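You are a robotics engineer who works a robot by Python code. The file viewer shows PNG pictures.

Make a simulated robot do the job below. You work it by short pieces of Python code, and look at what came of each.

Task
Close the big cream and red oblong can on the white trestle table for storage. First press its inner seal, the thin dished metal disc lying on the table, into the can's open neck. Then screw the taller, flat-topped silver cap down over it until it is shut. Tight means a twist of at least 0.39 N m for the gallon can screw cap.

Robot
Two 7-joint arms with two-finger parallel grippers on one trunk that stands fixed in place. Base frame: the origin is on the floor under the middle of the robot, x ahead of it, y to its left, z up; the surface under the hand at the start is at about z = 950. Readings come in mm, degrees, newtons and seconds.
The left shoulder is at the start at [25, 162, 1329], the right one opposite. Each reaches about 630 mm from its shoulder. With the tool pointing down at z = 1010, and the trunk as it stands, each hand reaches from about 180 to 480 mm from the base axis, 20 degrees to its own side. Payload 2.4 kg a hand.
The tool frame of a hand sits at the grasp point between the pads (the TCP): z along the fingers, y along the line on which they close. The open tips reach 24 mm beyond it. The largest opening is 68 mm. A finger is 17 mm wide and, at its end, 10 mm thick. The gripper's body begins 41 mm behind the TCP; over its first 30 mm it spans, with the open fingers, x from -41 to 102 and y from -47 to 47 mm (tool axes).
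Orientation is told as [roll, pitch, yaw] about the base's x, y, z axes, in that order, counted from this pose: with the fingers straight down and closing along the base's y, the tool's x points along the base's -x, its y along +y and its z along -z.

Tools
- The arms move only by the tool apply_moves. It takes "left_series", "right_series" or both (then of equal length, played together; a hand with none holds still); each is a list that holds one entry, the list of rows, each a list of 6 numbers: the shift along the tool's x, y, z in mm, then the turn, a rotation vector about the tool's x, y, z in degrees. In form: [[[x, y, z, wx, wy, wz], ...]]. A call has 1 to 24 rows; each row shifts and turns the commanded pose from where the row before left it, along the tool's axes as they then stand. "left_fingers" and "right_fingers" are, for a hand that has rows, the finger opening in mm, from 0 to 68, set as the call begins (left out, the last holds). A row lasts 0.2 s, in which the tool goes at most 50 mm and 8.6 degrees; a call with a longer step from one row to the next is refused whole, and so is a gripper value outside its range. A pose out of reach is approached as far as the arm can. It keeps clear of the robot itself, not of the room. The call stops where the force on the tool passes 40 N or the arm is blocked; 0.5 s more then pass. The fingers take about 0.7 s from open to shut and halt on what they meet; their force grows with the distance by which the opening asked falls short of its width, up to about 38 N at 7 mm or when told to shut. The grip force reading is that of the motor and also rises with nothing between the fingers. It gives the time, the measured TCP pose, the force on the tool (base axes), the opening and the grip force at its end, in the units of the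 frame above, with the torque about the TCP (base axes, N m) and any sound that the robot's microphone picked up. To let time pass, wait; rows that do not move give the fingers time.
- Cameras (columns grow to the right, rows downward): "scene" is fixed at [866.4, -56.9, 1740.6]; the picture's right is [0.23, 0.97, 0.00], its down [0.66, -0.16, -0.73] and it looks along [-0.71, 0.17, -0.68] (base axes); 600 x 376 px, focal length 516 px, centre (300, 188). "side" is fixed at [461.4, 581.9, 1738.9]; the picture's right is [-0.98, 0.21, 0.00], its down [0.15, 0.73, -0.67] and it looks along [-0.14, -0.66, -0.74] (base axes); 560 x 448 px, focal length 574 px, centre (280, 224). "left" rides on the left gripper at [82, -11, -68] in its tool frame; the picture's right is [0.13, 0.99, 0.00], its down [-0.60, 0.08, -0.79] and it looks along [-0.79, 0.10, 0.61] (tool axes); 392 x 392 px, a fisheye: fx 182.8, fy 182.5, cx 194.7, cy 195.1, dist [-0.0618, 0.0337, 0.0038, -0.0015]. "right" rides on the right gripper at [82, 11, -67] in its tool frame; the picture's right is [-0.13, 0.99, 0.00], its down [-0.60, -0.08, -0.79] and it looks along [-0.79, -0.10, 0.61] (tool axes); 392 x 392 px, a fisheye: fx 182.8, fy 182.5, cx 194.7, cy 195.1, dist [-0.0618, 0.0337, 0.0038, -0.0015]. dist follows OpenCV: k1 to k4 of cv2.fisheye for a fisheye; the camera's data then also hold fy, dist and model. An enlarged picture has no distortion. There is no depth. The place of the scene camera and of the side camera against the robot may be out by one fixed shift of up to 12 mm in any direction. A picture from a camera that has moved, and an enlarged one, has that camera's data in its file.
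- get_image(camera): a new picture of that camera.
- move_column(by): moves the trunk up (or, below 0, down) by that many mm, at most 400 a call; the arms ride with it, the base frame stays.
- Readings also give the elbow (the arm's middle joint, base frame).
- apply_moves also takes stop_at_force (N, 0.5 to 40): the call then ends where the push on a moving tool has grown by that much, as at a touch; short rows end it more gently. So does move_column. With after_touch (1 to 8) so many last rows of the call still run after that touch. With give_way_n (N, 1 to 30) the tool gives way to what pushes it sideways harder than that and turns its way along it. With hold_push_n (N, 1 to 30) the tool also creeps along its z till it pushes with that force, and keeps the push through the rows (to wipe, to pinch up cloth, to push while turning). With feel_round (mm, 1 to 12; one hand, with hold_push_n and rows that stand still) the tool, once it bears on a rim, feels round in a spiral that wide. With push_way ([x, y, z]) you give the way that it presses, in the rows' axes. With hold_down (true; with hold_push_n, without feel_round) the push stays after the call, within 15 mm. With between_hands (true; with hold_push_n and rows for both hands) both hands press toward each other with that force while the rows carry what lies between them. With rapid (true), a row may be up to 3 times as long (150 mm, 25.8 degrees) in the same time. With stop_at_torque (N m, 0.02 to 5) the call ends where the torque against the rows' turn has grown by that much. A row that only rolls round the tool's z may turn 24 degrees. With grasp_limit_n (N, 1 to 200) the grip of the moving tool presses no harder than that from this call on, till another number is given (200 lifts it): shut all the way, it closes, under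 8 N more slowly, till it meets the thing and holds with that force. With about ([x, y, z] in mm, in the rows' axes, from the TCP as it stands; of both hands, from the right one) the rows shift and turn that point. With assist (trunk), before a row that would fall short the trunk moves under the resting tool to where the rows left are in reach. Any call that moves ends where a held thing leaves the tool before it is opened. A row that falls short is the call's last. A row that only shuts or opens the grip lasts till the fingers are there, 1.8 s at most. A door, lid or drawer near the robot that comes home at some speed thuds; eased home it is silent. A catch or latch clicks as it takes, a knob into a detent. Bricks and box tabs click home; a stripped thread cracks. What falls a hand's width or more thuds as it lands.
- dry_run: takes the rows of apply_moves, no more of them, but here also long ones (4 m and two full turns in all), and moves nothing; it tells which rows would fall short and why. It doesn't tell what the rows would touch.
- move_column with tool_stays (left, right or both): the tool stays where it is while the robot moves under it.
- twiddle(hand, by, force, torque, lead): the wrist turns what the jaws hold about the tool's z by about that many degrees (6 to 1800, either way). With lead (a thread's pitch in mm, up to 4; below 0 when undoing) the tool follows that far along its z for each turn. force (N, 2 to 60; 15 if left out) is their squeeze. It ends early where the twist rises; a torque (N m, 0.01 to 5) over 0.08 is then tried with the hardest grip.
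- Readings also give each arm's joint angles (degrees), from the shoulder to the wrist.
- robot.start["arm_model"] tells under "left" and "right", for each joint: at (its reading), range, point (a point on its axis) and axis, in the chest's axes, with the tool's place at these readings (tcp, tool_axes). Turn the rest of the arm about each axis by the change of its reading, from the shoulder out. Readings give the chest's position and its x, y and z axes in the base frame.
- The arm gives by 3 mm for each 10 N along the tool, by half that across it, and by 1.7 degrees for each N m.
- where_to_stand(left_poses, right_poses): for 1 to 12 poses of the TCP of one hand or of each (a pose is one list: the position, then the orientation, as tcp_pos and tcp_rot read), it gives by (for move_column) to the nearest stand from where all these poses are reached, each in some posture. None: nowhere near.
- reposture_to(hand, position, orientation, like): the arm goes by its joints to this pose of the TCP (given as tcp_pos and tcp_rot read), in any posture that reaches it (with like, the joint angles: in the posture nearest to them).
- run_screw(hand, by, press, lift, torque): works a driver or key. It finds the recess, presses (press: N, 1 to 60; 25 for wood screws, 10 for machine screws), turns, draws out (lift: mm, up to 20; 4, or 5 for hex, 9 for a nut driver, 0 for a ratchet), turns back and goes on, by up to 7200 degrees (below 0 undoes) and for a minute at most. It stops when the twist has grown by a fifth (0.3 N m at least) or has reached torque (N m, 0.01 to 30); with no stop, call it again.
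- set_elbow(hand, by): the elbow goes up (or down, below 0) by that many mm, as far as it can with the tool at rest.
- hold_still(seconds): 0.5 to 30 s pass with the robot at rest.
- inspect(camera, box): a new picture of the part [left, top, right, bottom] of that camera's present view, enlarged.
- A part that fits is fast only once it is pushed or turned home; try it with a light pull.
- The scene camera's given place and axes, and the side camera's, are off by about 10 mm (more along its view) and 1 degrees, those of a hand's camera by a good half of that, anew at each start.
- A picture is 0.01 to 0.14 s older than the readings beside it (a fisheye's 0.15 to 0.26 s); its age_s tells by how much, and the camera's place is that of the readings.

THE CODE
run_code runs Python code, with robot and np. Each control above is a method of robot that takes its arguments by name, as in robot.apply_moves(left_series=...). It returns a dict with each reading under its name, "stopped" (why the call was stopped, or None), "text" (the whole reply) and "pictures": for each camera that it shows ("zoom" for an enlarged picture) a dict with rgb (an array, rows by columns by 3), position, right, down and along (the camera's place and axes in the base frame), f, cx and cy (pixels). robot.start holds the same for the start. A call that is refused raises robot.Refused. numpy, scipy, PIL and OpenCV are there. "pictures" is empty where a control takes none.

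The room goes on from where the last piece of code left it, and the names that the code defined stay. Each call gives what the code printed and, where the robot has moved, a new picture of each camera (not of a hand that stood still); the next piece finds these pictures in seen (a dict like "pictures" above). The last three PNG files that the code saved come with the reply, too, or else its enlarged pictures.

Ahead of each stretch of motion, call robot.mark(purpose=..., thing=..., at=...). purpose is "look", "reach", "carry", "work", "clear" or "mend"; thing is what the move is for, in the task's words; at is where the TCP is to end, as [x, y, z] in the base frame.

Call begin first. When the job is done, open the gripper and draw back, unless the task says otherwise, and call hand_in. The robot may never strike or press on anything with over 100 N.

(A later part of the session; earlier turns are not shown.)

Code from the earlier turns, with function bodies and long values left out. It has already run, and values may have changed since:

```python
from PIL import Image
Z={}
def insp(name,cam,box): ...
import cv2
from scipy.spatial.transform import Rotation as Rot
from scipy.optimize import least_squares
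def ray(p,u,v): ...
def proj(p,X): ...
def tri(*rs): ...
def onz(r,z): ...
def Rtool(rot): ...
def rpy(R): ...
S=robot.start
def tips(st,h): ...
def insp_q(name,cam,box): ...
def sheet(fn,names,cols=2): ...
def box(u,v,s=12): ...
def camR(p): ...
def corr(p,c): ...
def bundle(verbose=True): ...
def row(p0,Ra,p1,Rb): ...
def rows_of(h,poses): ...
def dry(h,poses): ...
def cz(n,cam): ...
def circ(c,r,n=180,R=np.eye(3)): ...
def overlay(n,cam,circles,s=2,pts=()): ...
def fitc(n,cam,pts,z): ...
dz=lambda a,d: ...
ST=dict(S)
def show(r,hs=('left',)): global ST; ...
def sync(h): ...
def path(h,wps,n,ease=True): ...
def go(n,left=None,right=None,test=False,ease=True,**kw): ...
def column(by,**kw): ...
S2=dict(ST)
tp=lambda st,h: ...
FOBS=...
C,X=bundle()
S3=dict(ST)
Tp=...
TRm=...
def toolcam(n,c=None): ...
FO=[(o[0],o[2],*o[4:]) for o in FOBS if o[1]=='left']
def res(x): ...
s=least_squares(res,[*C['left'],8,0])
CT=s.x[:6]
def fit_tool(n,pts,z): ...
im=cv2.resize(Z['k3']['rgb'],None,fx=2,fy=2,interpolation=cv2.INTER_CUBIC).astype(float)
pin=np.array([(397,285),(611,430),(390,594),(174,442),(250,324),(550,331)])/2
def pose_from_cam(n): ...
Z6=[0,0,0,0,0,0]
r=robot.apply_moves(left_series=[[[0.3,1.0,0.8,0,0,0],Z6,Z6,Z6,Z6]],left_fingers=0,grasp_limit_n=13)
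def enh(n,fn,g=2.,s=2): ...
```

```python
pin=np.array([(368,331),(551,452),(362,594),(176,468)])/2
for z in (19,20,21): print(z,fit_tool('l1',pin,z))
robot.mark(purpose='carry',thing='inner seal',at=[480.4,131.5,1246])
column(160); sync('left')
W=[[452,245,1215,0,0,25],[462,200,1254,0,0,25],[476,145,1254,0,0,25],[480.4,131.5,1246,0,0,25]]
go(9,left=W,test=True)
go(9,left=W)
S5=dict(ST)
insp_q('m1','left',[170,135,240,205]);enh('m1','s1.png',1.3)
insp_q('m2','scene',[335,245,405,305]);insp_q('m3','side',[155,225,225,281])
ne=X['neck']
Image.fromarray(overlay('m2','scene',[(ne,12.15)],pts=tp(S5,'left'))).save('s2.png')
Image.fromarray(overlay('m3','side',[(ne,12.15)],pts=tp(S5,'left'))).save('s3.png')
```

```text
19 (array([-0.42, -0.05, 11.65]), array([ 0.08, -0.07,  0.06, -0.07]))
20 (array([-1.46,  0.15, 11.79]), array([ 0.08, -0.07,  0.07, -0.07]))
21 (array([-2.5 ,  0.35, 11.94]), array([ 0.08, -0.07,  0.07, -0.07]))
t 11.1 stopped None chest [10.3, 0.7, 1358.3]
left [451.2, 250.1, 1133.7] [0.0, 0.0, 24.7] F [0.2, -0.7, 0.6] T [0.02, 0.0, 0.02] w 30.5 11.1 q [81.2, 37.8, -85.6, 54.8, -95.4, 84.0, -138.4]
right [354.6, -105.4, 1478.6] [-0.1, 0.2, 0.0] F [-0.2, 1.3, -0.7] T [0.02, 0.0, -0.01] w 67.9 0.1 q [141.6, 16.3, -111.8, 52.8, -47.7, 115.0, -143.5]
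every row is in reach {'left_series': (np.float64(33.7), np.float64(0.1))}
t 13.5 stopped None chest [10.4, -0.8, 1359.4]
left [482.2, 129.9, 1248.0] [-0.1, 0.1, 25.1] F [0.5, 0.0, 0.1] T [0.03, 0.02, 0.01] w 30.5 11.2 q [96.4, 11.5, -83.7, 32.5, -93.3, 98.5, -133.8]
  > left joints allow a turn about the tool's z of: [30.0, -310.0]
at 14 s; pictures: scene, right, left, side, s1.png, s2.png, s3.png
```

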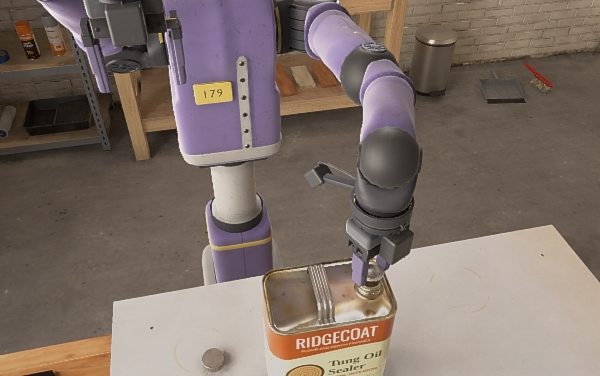

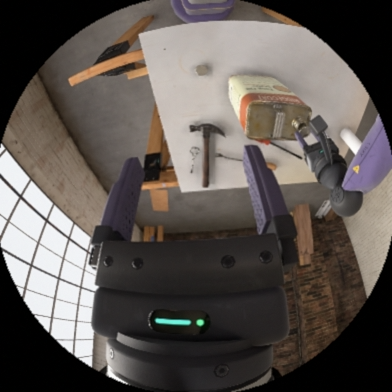

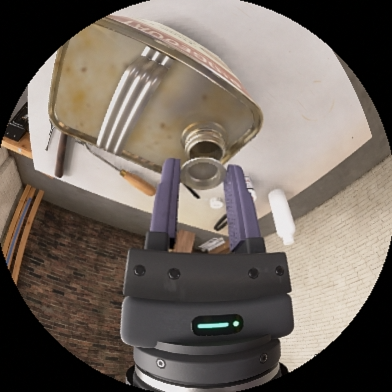

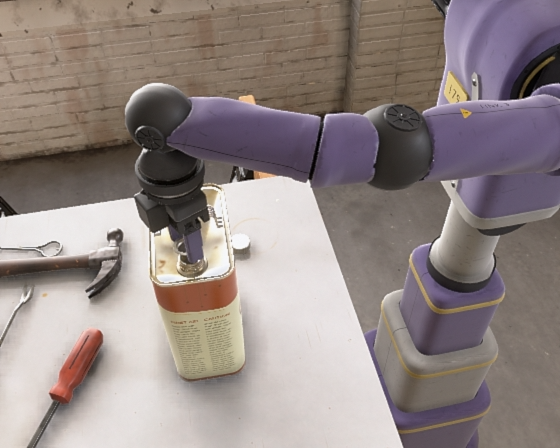

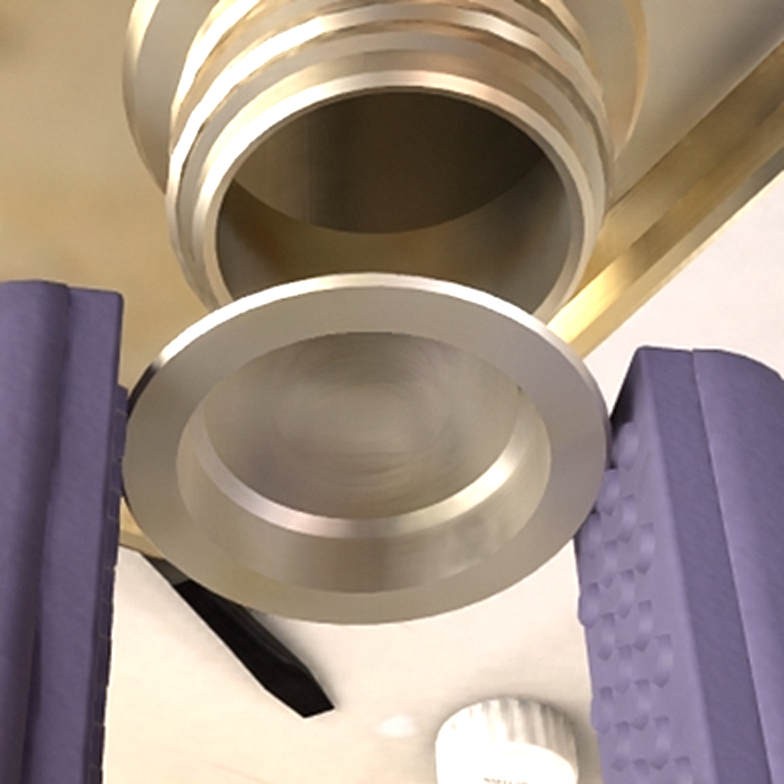

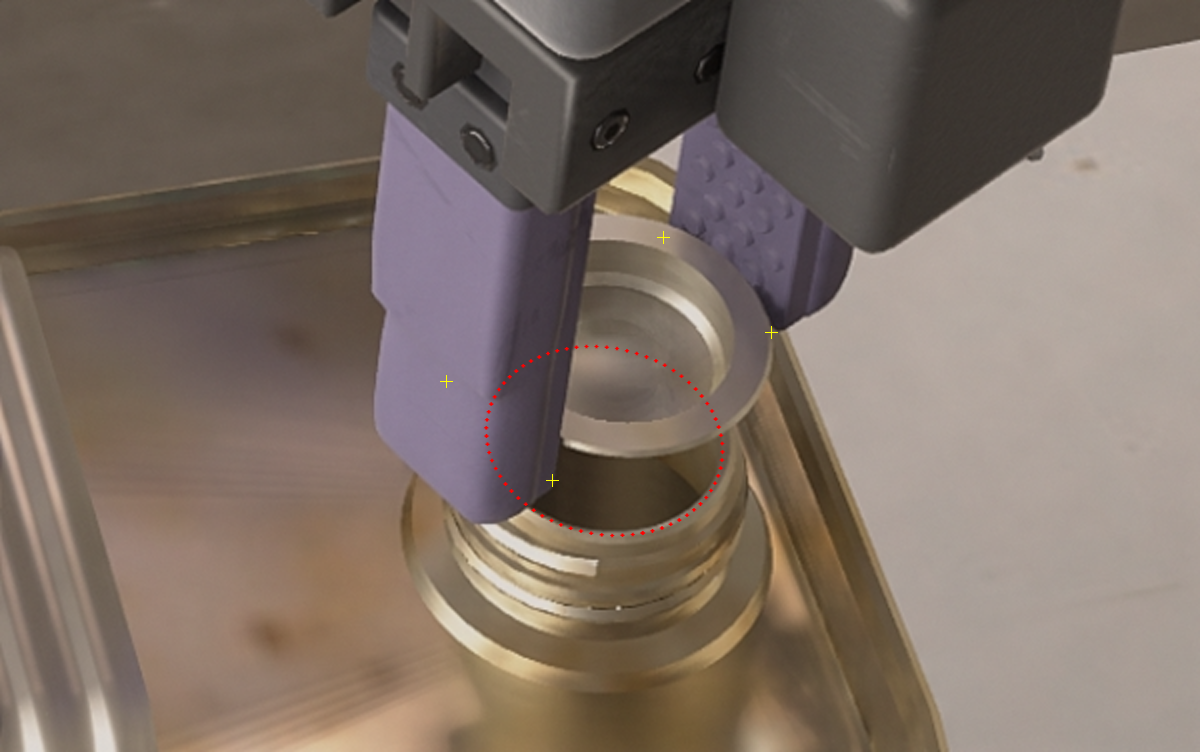

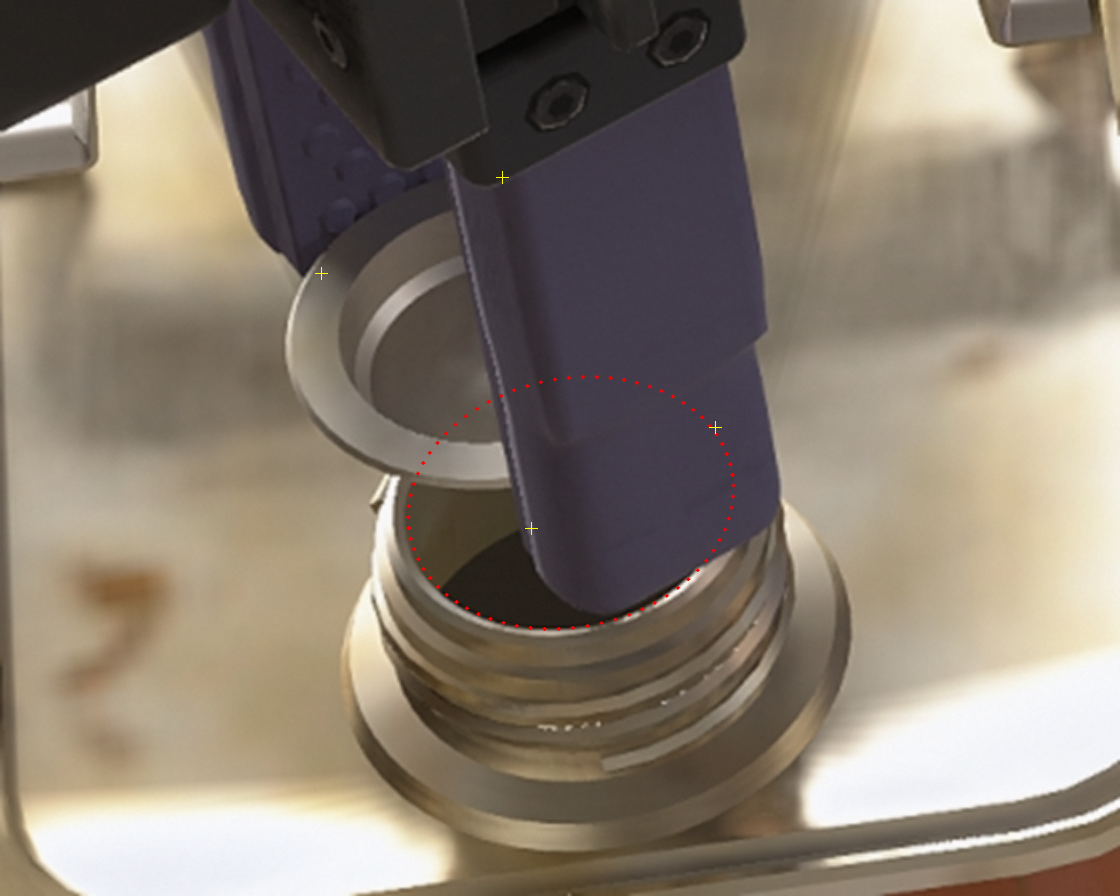

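```python
def fit3(obs,x0,r=None):
    def res(x):
        out=[]
        for n,cam,pts in obs:
            Pw=np.array([onz(ray(cz(n,cam),u,v),x[2]) for u,v in pts])[:,:2]
            out+=list(np.linalg.norm(Pw-x[:2],axis=1)-(x[3] if r is None else r))
        return out+[1e-4*(x[3]-12)]
    s=least_squares(res,[*x0,12]);return s.x,np.abs(s.fun).max()
so=[('m2','scene',np.array([(590,240),(680,268),(735,345),(700,405),(630,422),(570,412)])/2),('m3','side',np.array([(450,211),(380,250),(339,330),(380,416),(450,442),(495,442)])/2)]
print('seal',fit3(so,[482,130,1228]))
no=[('b1','side',[(275,98),(361,160),(257,245),(171,183)]),('a1','scene',[(295,108),(361,160),(307,203),(242,152)]),('m2','scene',np.array([(612,531),(680,511),(540,509)])/2)]
print('neck',fit3(no,ne))
npts=np.array([(403,92),(570,240),(216,250),(280,135),(520,140),(230,297),(548,300)])/2
for z in (38,39,40,41,42): print(z,fit_tool('m1',npts,z))
print(fit3(no+[('m1','left',npts)],ne)); print(pose_from_cam('m1'))
```

```text
seal (array([ 482.71,  130.31, 1228.31,   11.7 ]), np.float64(0.7090441830451404))
neck (array([ 480.27,  131.63, 1208.3 ,   12.13]), np.float64(0.4241060774962335))
38 (array([ 1.81,  2.03, 11.86]), array([ 0.35,  0.01, -0.02, -0.13, -0.3 , -0.01,  0.09]))
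39 (array([ 0.98,  2.22, 11.98]), array([ 0.35,  0.01, -0.02, -0.13, -0.3 , -0.01,  0.09]))
40 (array([ 0.16,  2.4 , 12.1 ]), array([ 0.36,  0.01, -0.02, -0.13, -0.3 , -0.01,  0.09]))
41 (array([-0.66,  2.59, 12.22]), array([ 0.36,  0.01, -0.02, -0.13, -0.31, -0.01,  0.09]))
42 (array([-1.48,  2.77, 12.33]), array([ 0.36,  0.01, -0.02, -0.13, -0.31, -0.01,  0.09]))
(array([ 480.41,  131.62, 1208.42,   12.06]), np.float64(0.4482914064403083))
(array([ 481.91,  130.48, 1247.92]), array([ 0.06,  0.2 , 25.1 ]))
at 14 s; pictures: none, as the robot has not moved
```

```python
robot.mark(purpose='carry',thing='inner seal',at=[479.7,131.6,1236])
r=robot.apply_moves(left_series=[[[0.8,1.3,4,0,0,0],[0.6,1.0,4.5,0,0,0],[0,0,3,0,0,0]]]);show(r)
S6=dict(ST)
insp_q('n1','left',[170,130,240,200]);insp_q('n2','scene',[340,255,400,305]);insp_q('n3','side',[160,232,220,280])
from scipy.ndimage import map_coordinates,gaussian_filter
p6,r6=pose_from_cam('n1');print(p6,r6)
sw=p6+Rtool(r6)@np.array([-.8,0,19.4]);print(sw)
ne=np.array([480.35,131.62,1208.35])
for i,(n,c) in enumerate((('n1','left'),('n2','scene'),('n3','side'))):
    Image.fromarray(overlay(n,c,[(ne,12.12),(sw,11.7),([ne[0],ne[1],sw[2]],15.4)])).save(f's{i+1}.png')
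```

```text
t 14.6 stopped None chest [10.5, -0.9, 1359.4]
left [480.1, 132.6, 1236.1] [-0.1, 0.1, 25.1] F [-0.1, -0.5, -0.1] T [-0.02, 0.03, 0.02] w 30.5 11.3 q [94.8, 13.9, -83.8, 37.2, -93.4, 97.2, -131.6]
  > left joints allow a turn about the tool's z of: [40.0, -300.0]
[ 480.55  131.12 1235.62] [ 0.04  0.2  25.08]
[ 481.2   131.44 1216.21]
at 15 s; pictures: scene, left, side, s1.png, s2.png, s3.png
```

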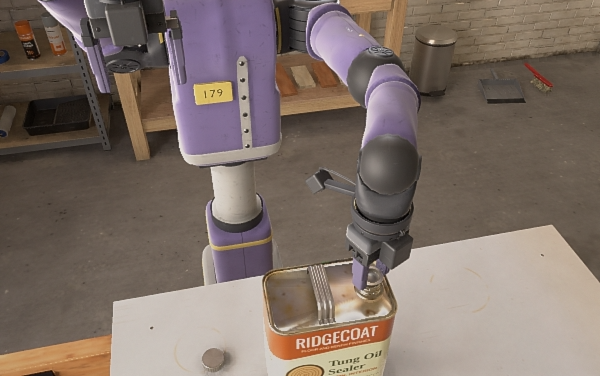

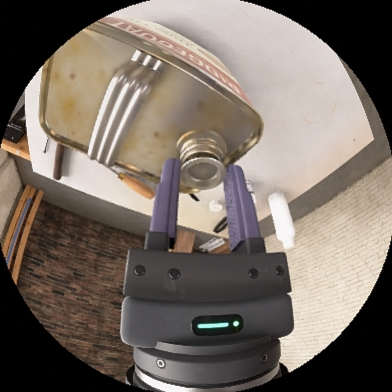

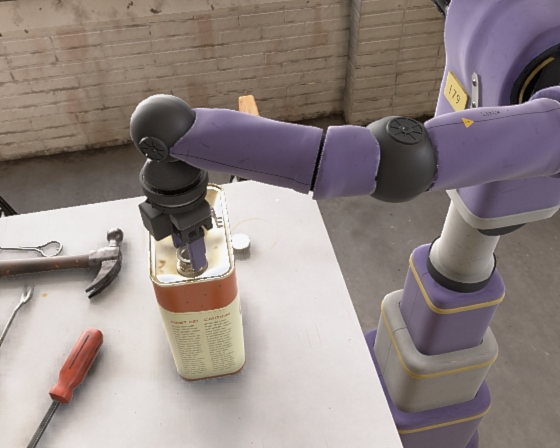

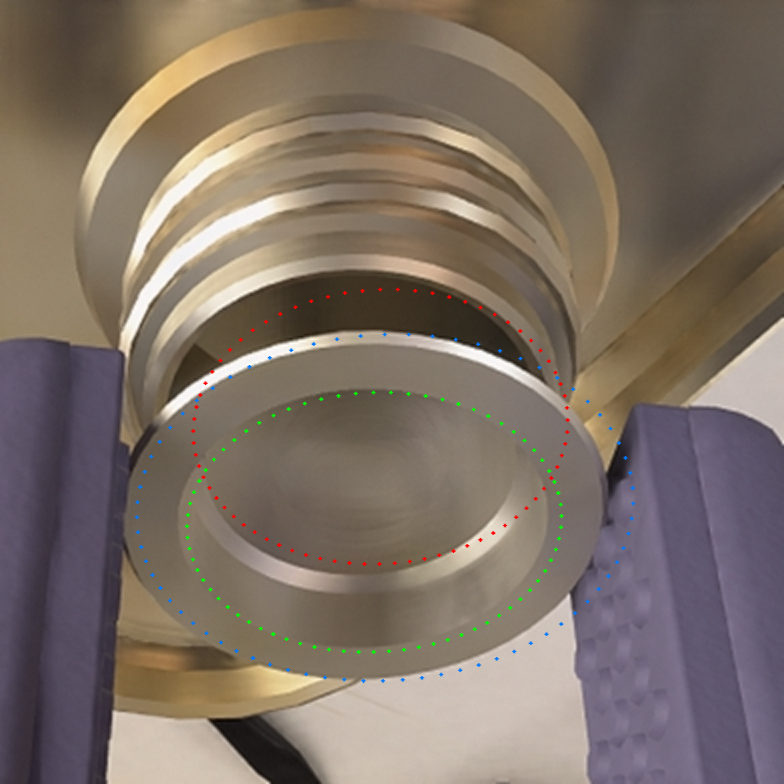

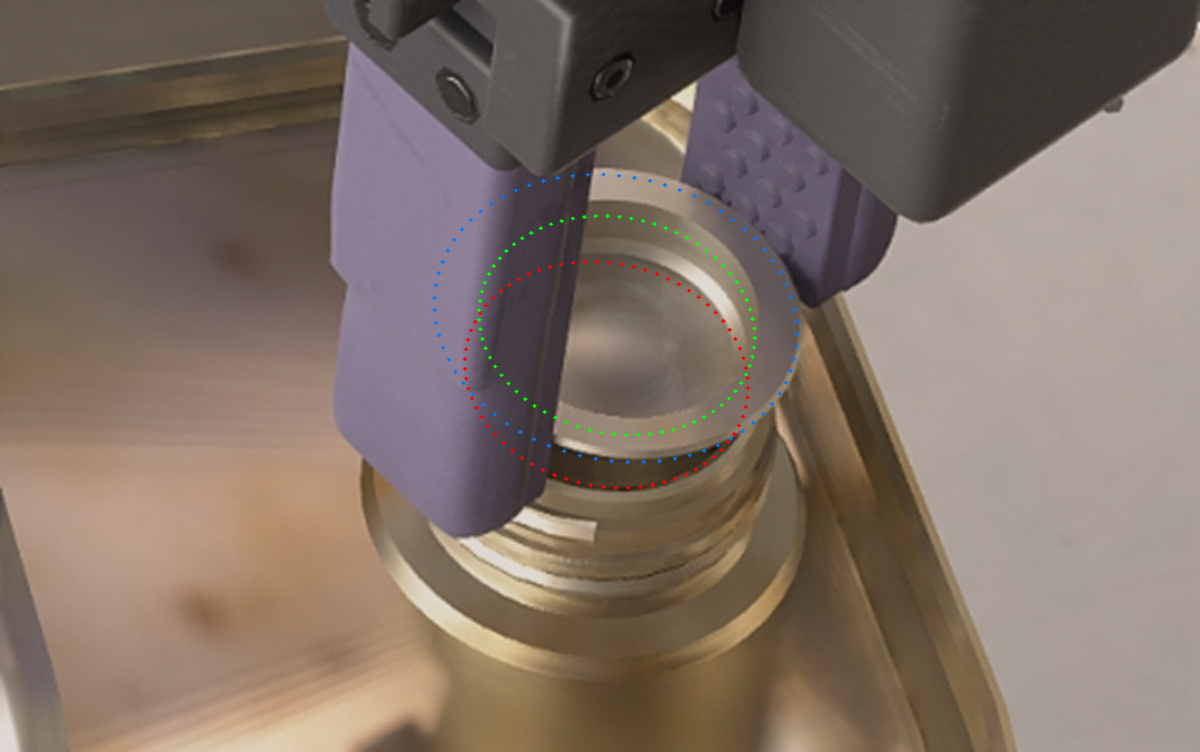

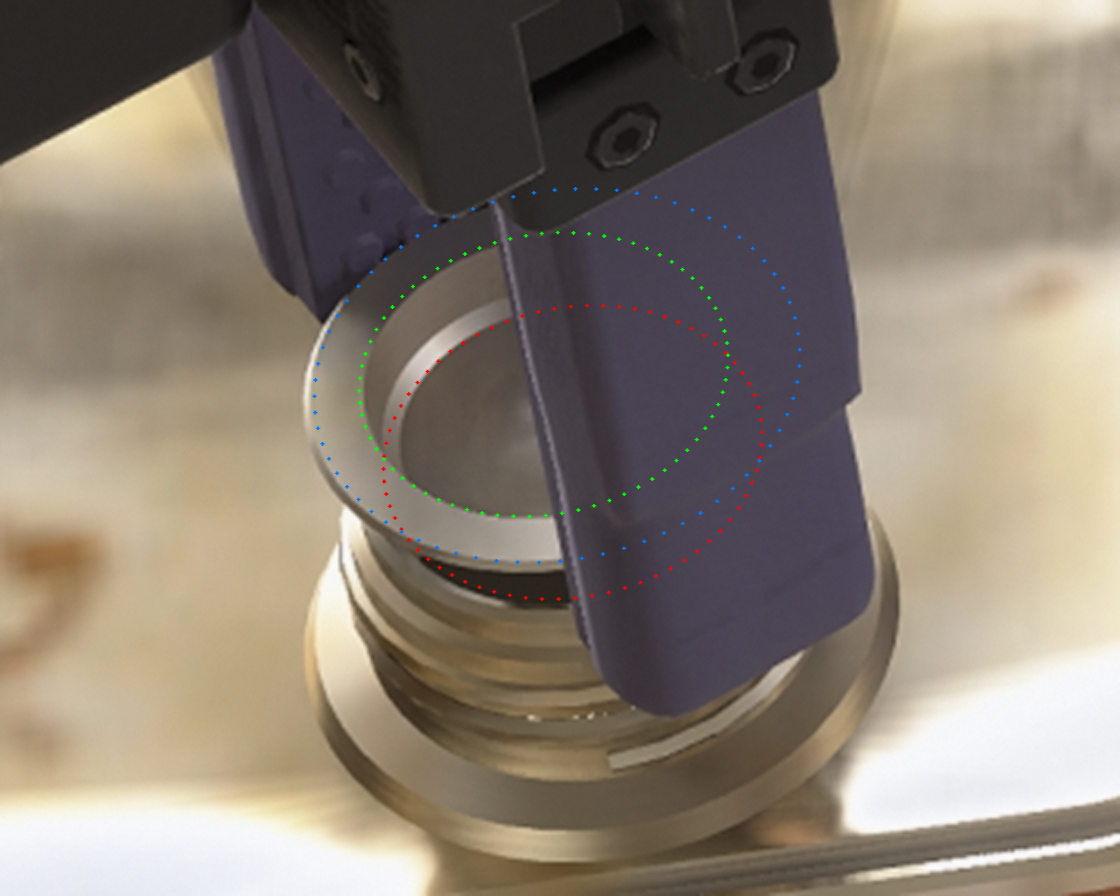

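```python
def edgefit(views,x0,rfix=None,win=.7,it=4):
    # views: (cam dict, list of angle ranges deg) ; fits a horizontal circle to strongest radial edges
    x=np.array(x0,float)
    for k in range(it):
        rays=[]
        for p,rng in views:
            g=gaussian_filter(p['rgb'].astype(float).mean(2),.8)
            for a0,a1 in rng:
                for a in np.radians(np.arange(a0,a1,4)):
                    rs=x[3]+np.linspace(-win,win,41)
                    uv=proj(p,x[:3]+np.outer(rs,[np.cos(a),np.sin(a),0]))
                    v=map_coordinates(g,[uv[:,1]-.5,uv[:,0]-.5],order=1); d=np.abs(np.gradient(v)); i=d.argmax()
                    if 1<i<39: rays.append(ray(p,*uv[i]))
        def res(y): return [np.linalg.norm(onz(q,y[2])[:2]-y[:2])-y[3] for q in rays]+[(y[3]-rfix)*20 if rfix else 0]
        s=least_squares(res,x,loss='soft_l1',f_scale=.1);x=s.x
    return x,len(rays),np.median(np.abs(s.fun))
for z in (27,28,29): print(z,fit_tool('n1',np.array([(365,269),(196,346),(520,350),(172,388),(270,288),(450,289)])/2,z))
for z in (1216,1217,1218):
    print(z,fitc('n2','scene',np.array([(600,200),(700,228),(757,318),(715,398),(630,418),(560,406)])/2,z)[0],fitc('n3','side',np.array([(497,245),(410,294),(363,390),(410,488),(500,519),(550,516)])/2,z)[0])
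print(edgefit([(cz('a1','scene'),[(0,360)]),(cz('b1','side'),[(0,360)])],[*ne,12.1]))
print(edgefit([(cz('n2','scene'),[(-20,160)]),(cz('n3','side'),[(-60,85)])],[480.8,131.8,1217,11.7]))
```

```text
27 (array([ 1.68, -0.85, 11.59]), array([ 0.11, -0.17, -0.04,  0.14, -0.04,  0.01]))
28 (array([ 0.76, -0.67, 11.71]), array([ 0.12, -0.18, -0.04,  0.14, -0.04,  0.01]))
29 (array([-0.17, -0.5 , 11.84]), array([ 0.12, -0.18, -0.05,  0.14, -0.04,  0.01]))
1216 [479.54 132.19  11.83] [481.14 131.57  11.67]
1217 [480.27 131.84  11.8 ] [481.1  132.42  11.65]
1218 [481.   131.48  11.78] [481.06 133.27  11.63]
(array([ 480.32,  131.46, 1208.07,   12.3 ]), 169, np.float64(0.17622589493339547))
(array([ 480.44,  132.14, 1216.95,   11.84]), 79, np.float64(0.22311908703511207))
at 15 s; pictures: none, as the robot has not moved
```

```python
robot.mark(purpose='work',thing='inner seal',at=[479.6,131.4,1228])
r=robot.apply_moves(left_series=[[[0.8,-0.45,1,0,0,0]]+[[0,0,1.2,0,0,0]]*9],stop_at_force=9);show(r)
def three(tag,bl=[165,125,245,205],bs=[340,255,400,305],bd=[160,232,220,280],cs=()):
    for i,(c,b) in enumerate((('left',bl),('scene',bs),('side',bd))):
        insp_q(f'{tag}{i+1}',c,b); Image.fromarray(overlay(f'{tag}{i+1}',c,cs if c!='left' else [])).save(f's{i+1}.png')
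three('o',cs=[(dz(ne,1),15.4)])
```

```text
t 17.0 stopped stopped in row 10 (left hand): the force on the tool changed by as much as was asked; the commanded pose now lies on the row's line, as far along as the tool got chest [10.3, -1.0, 1359.4]
left [480.5, 130.9, 1230.6] [-0.1, 0.1, 25.1] F [0.8, 0.0, 2.1] T [-0.01, 0.02, -0.02] w 30.5 11.5 q [94.0, 14.3, -83.9, 38.2, -93.5, 96.5, -131.0]
  > left joints allow a turn about the tool's z of: [40.0, -300.0]
  > stopped in row 10 (left hand): the force on the tool changed by as much as was asked; the commanded pose now lies on the row's line, as far along as the tool got
at 17 s; pictures: scene, left, side, s1.png, s2.png, s3.png
```

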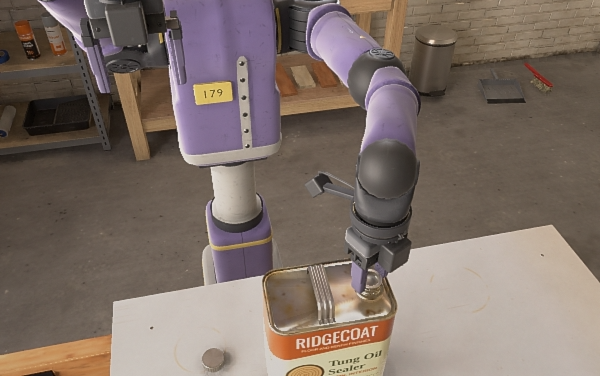

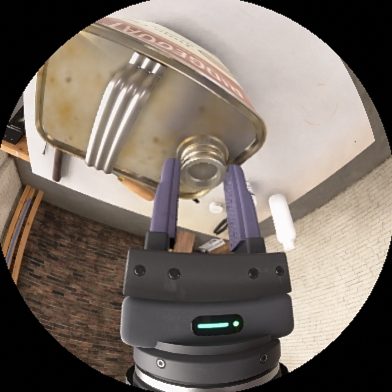

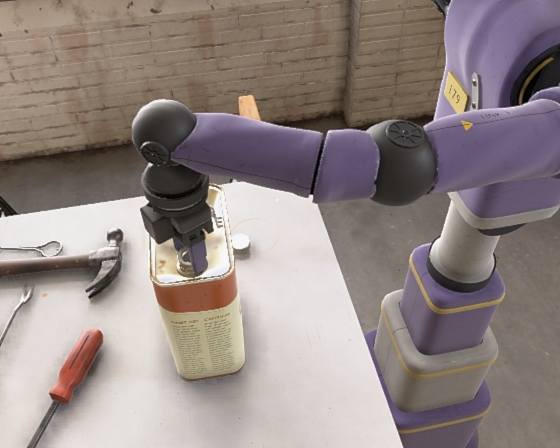

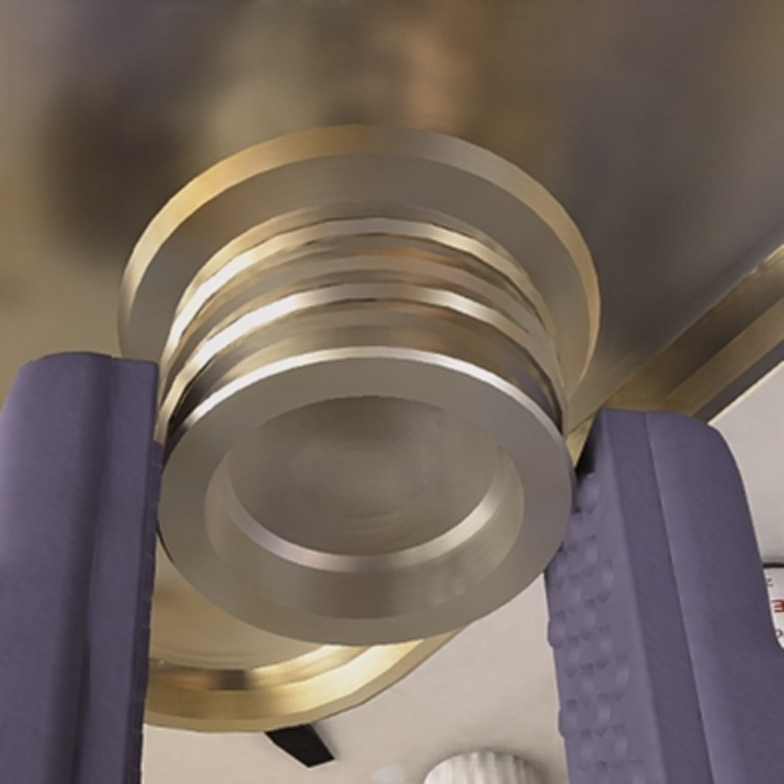

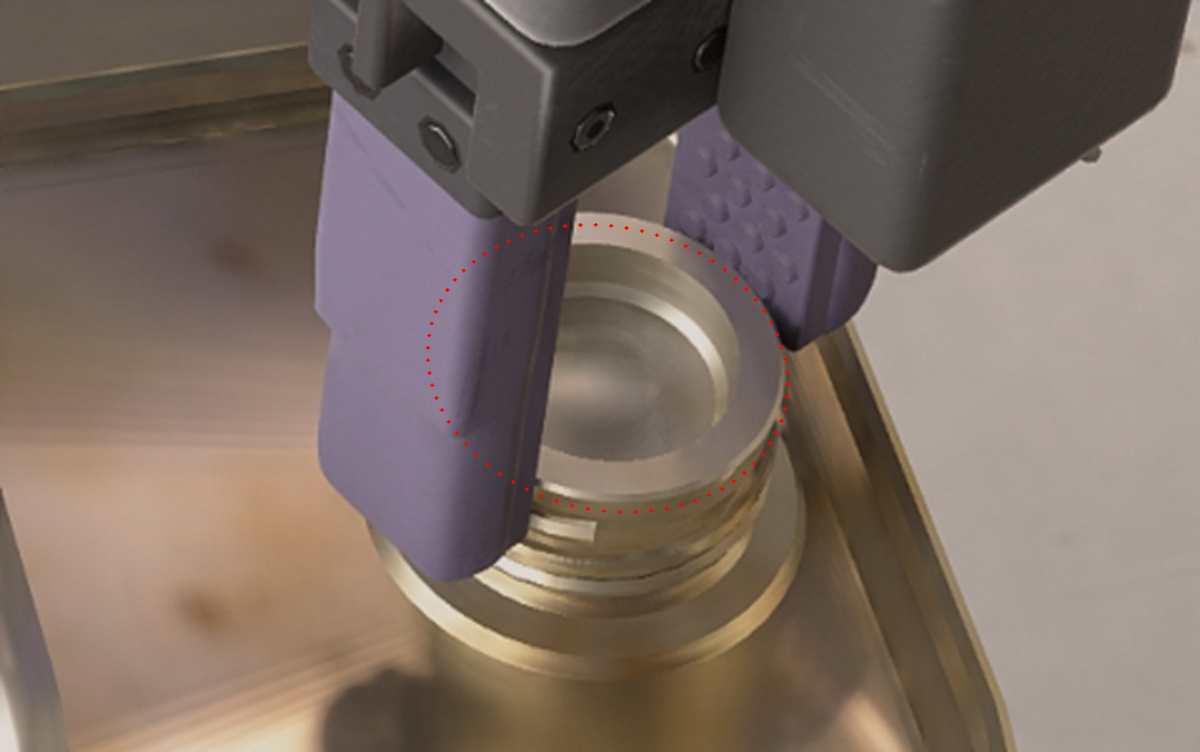

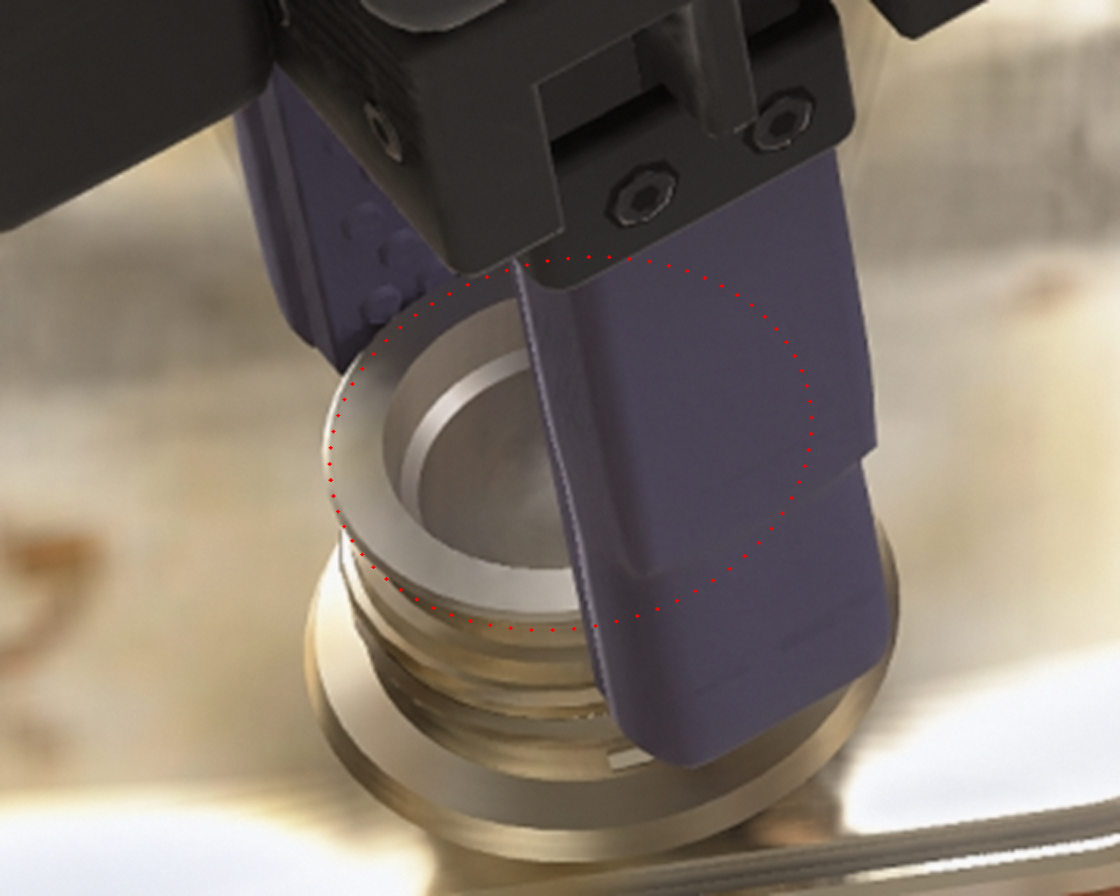

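```python
print(edgefit([(cz('o2','scene'),[(-20,160)]),(cz('o3','side'),[(-60,85)])],[480.3,131.5,1211.3,11.7]))
robot.mark(purpose='work',thing='inner seal',at=[480.3,131.5,1233])
r=robot.apply_moves(left_series=[[Z6,[0,0,-4,0,0,0],[-0.3,0.1,-5,0,0,0]]],left_fingers=37);show(r)
r=robot.apply_moves(left_series=[[Z6]],left_fingers=18);show(r)
three('p',cs=[(dz(ne,1),15.4)])
```

```text
(array([ 480.11,  131.38, 1210.86,   11.74]), 78, np.float64(0.23480279438288143))
t 18.4 stopped None chest [10.5, -0.9, 1359.4]
left [480.1, 131.1, 1239.5] [-0.1, 0.1, 25.1] F [-0.3, -0.5, 0.3] T [0.04, 0.01, -0.03] w 37.3 0.1 q [95.2, 13.6, -83.8, 36.8, -93.3, 97.6, -131.7]
  > left joints allow a turn about the tool's z of: [40.0, -300.0]
t 20.2 stopped None chest [10.5, -1.0, 1359.4]
left [480.0, 131.1, 1239.9] [-0.1, 0.2, 25.1] F [-1.3, -0.4, 0.3] T [0.03, 0.01, -0.02] w 20.2 0.0 q [95.2, 13.5, -83.7, 36.6, -93.2, 97.7, -131.8]
  > left joints allow a turn about the tool's z of: [40.0, -300.0]
at 20 s; pictures: scene, left, side, s1.png, s2.png, s3.png
```

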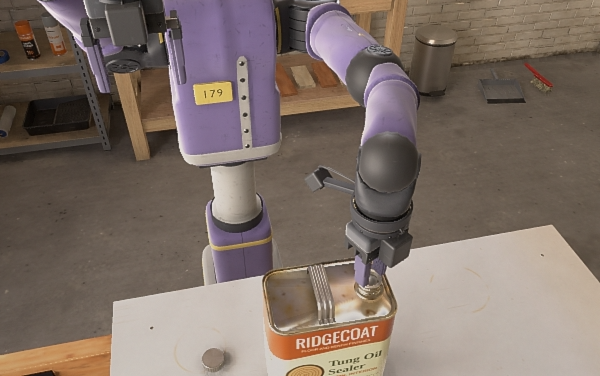

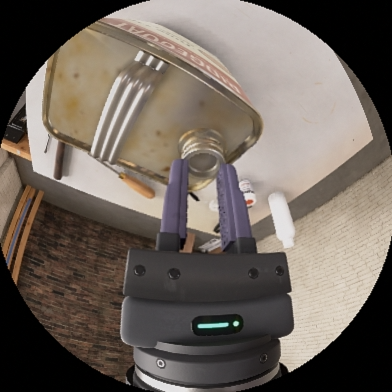

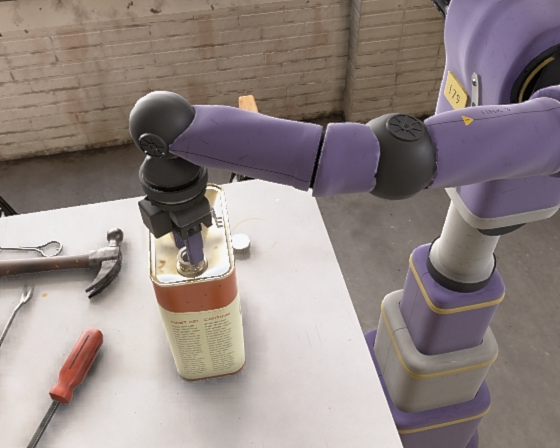

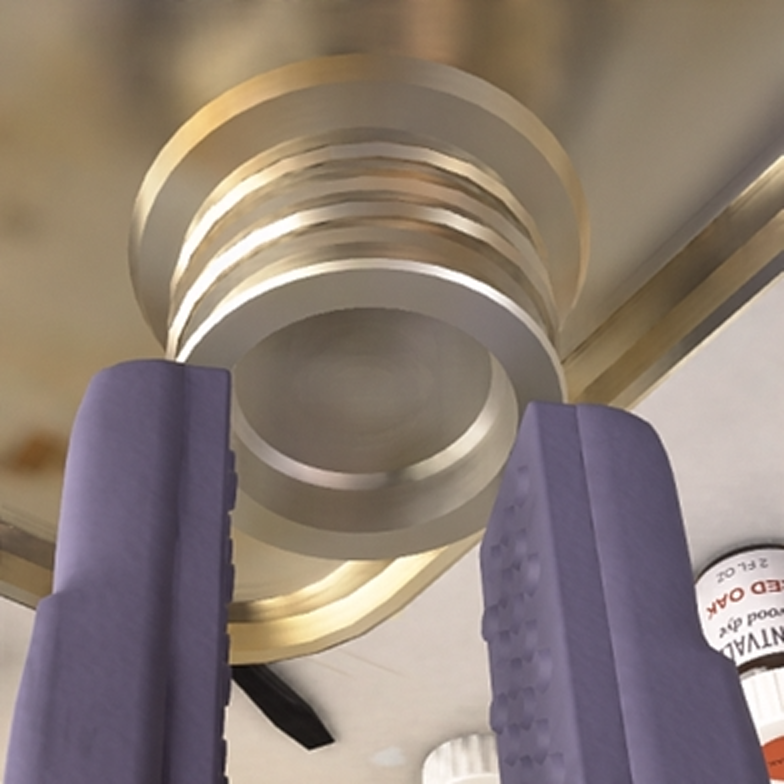

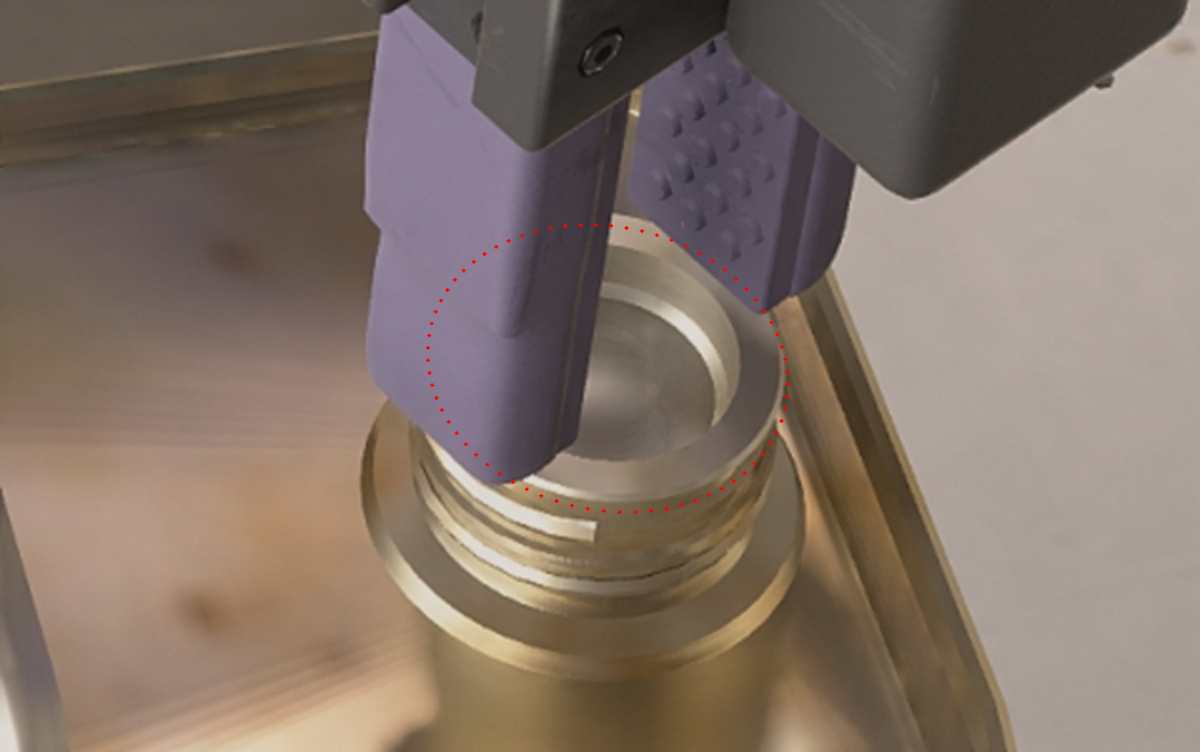

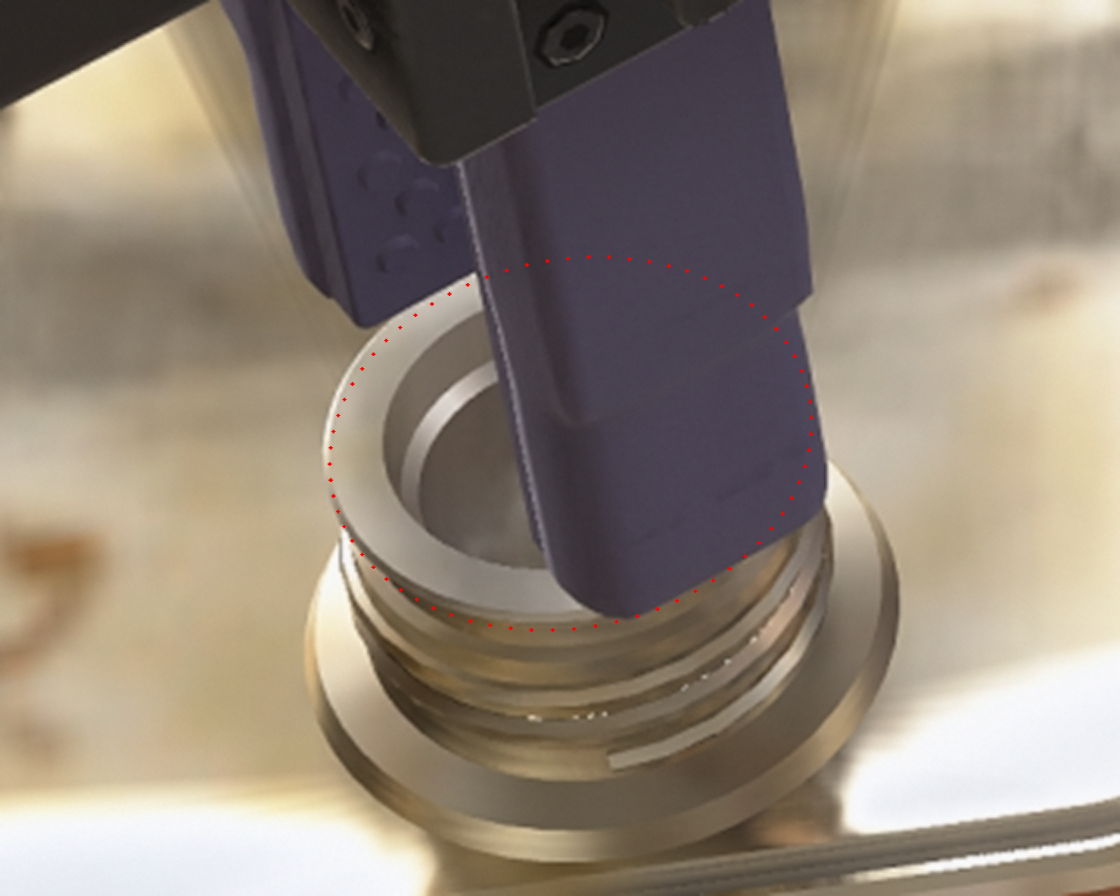

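```python
robot.mark(purpose='work',thing='inner seal',at=[480.3,131.5,1233])
r=robot.apply_moves(left_series=[[[-0.3,0.2,3,0,0,0]]+[[0,0,1.7,0,0,0]]*14],stop_at_force=34);show(r)
three('q',cs=[(dz(ne,1),15.4)])
print(edgefit([(cz('q2','scene'),[(-15,70)]),(cz('q3','side'),[(-30,75)])],[480.3,131.5,1209.5,11.7],rfix=11.74))
```

```text
t 23.0 stopped stopped in row 11 (left hand): the force on the tool changed by as much as was asked; the commanded pose now lies on the row's line, as far along as the tool got chest [10.5, -0.6, 1359.0]
left [481.6, 131.5, 1234.2] [-0.1, -0.4, 25.0] F [0.8, 0.0, 3.1] T [0.02, -0.01, -0.02] w 17.0 0.1 q [94.6, 14.5, -83.9, 38.3, -93.6, 96.5, -131.1]
  > left joints allow a turn about the tool's z of: [40.0, -300.0]
  > heard: snap
  > stopped in row 11 (left hand): the force on the tool changed by as much as was asked; the commanded pose now lies on the row's line, as far along as the tool got
(array([ 480.44,  132.5 , 1210.53,   11.74]), 42, np.float64(0.03323368901049406))
at 23 s; pictures: scene, left, side, s1.png, s2.png, s3.png
```

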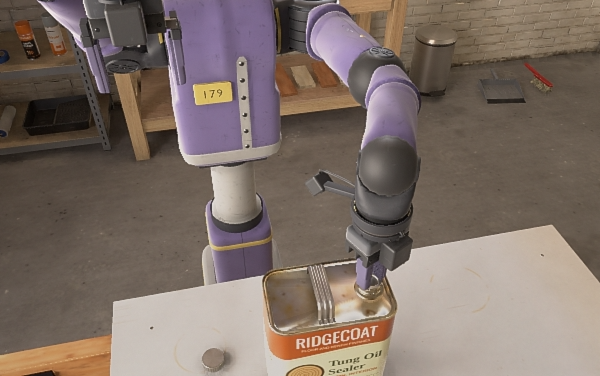

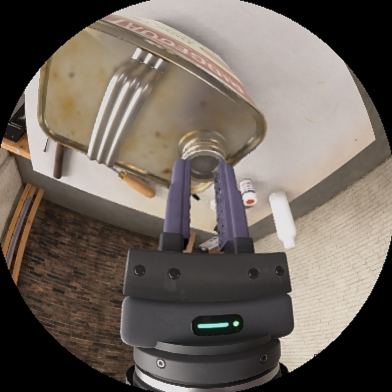

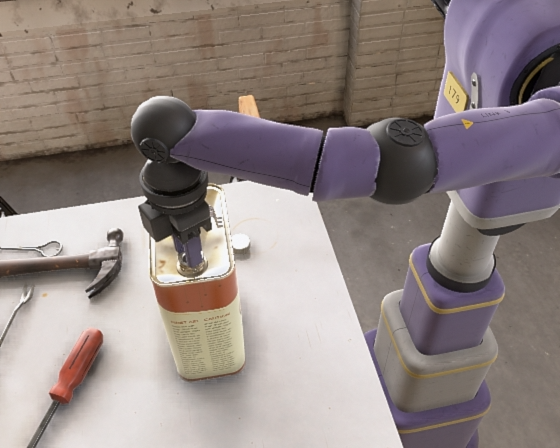

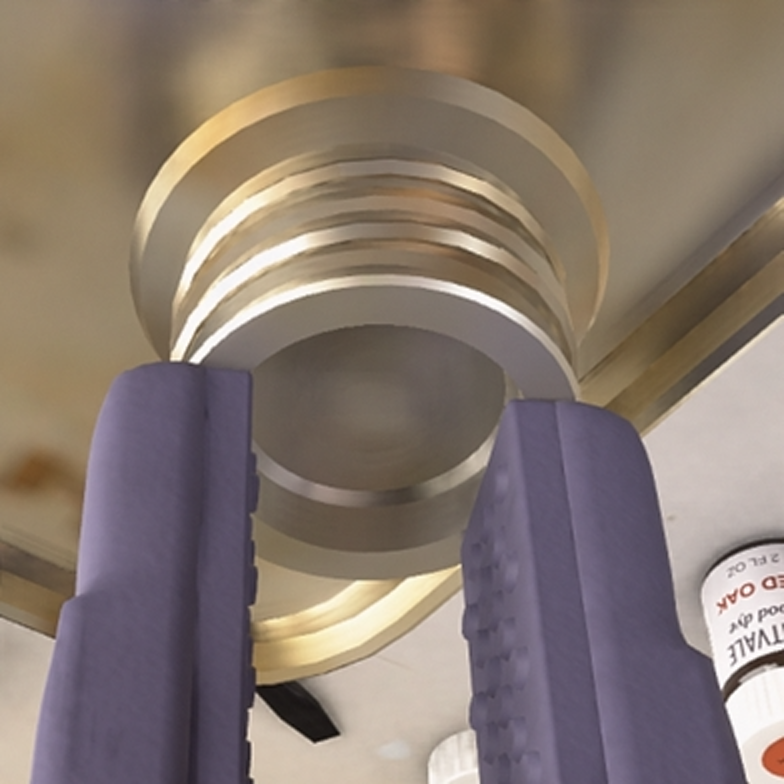

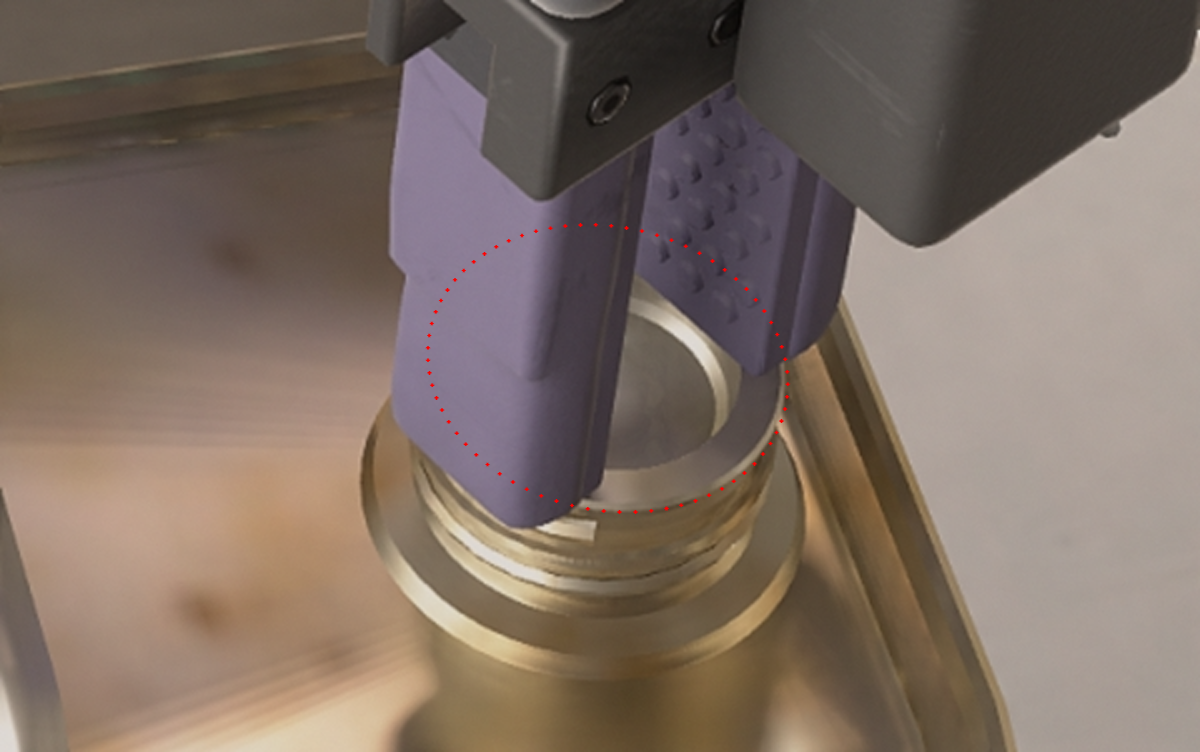

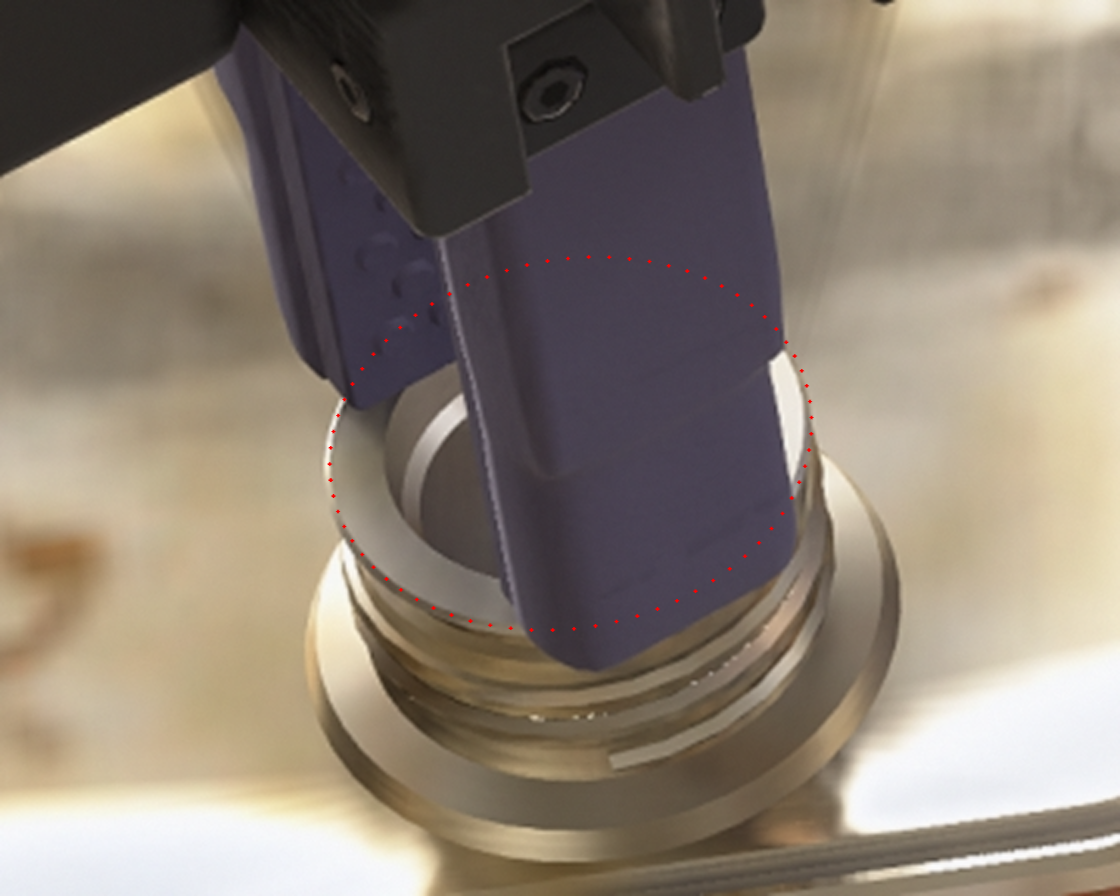

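```python
sync('left');sync('right')
WL=[[479,128,1256,0,0,30],[440,30,1262,0,0,72],[402,-75,1245,0,0,112],[398,-87,1215,0,0,120]]
WR=[[300,-300,1340,0,-45,20]]
go(14,left=WL,right=WR,test=True)
print(dry('right',WR+[[380,-10,1185,0,-60,25],[410,13,1172,0,-60,25]]))
print(dry('left',WL+[[400.5,-89,1156,0,0,120]]))
print(robot.where_to_stand(left_poses=[[400.5,-89,977,0,0,120]])['text'])
```

```text
every row is in reach {'left_series': (np.float64(24.0), np.float64(7.8)), 'right_series': (np.float64(19.9), np.float64(4.0))}
right hand would fall short: row 2, 3 (row 2: joint 5 at its end (1 is at the shoulder); short by 32.0 mm and 2.0 degrees; another posture of the arm reaches the last pose; with assist the robot looks for a place from which the rows are in reach)
every row is in reach
by: None
at 23 s; pictures: scene, side
```

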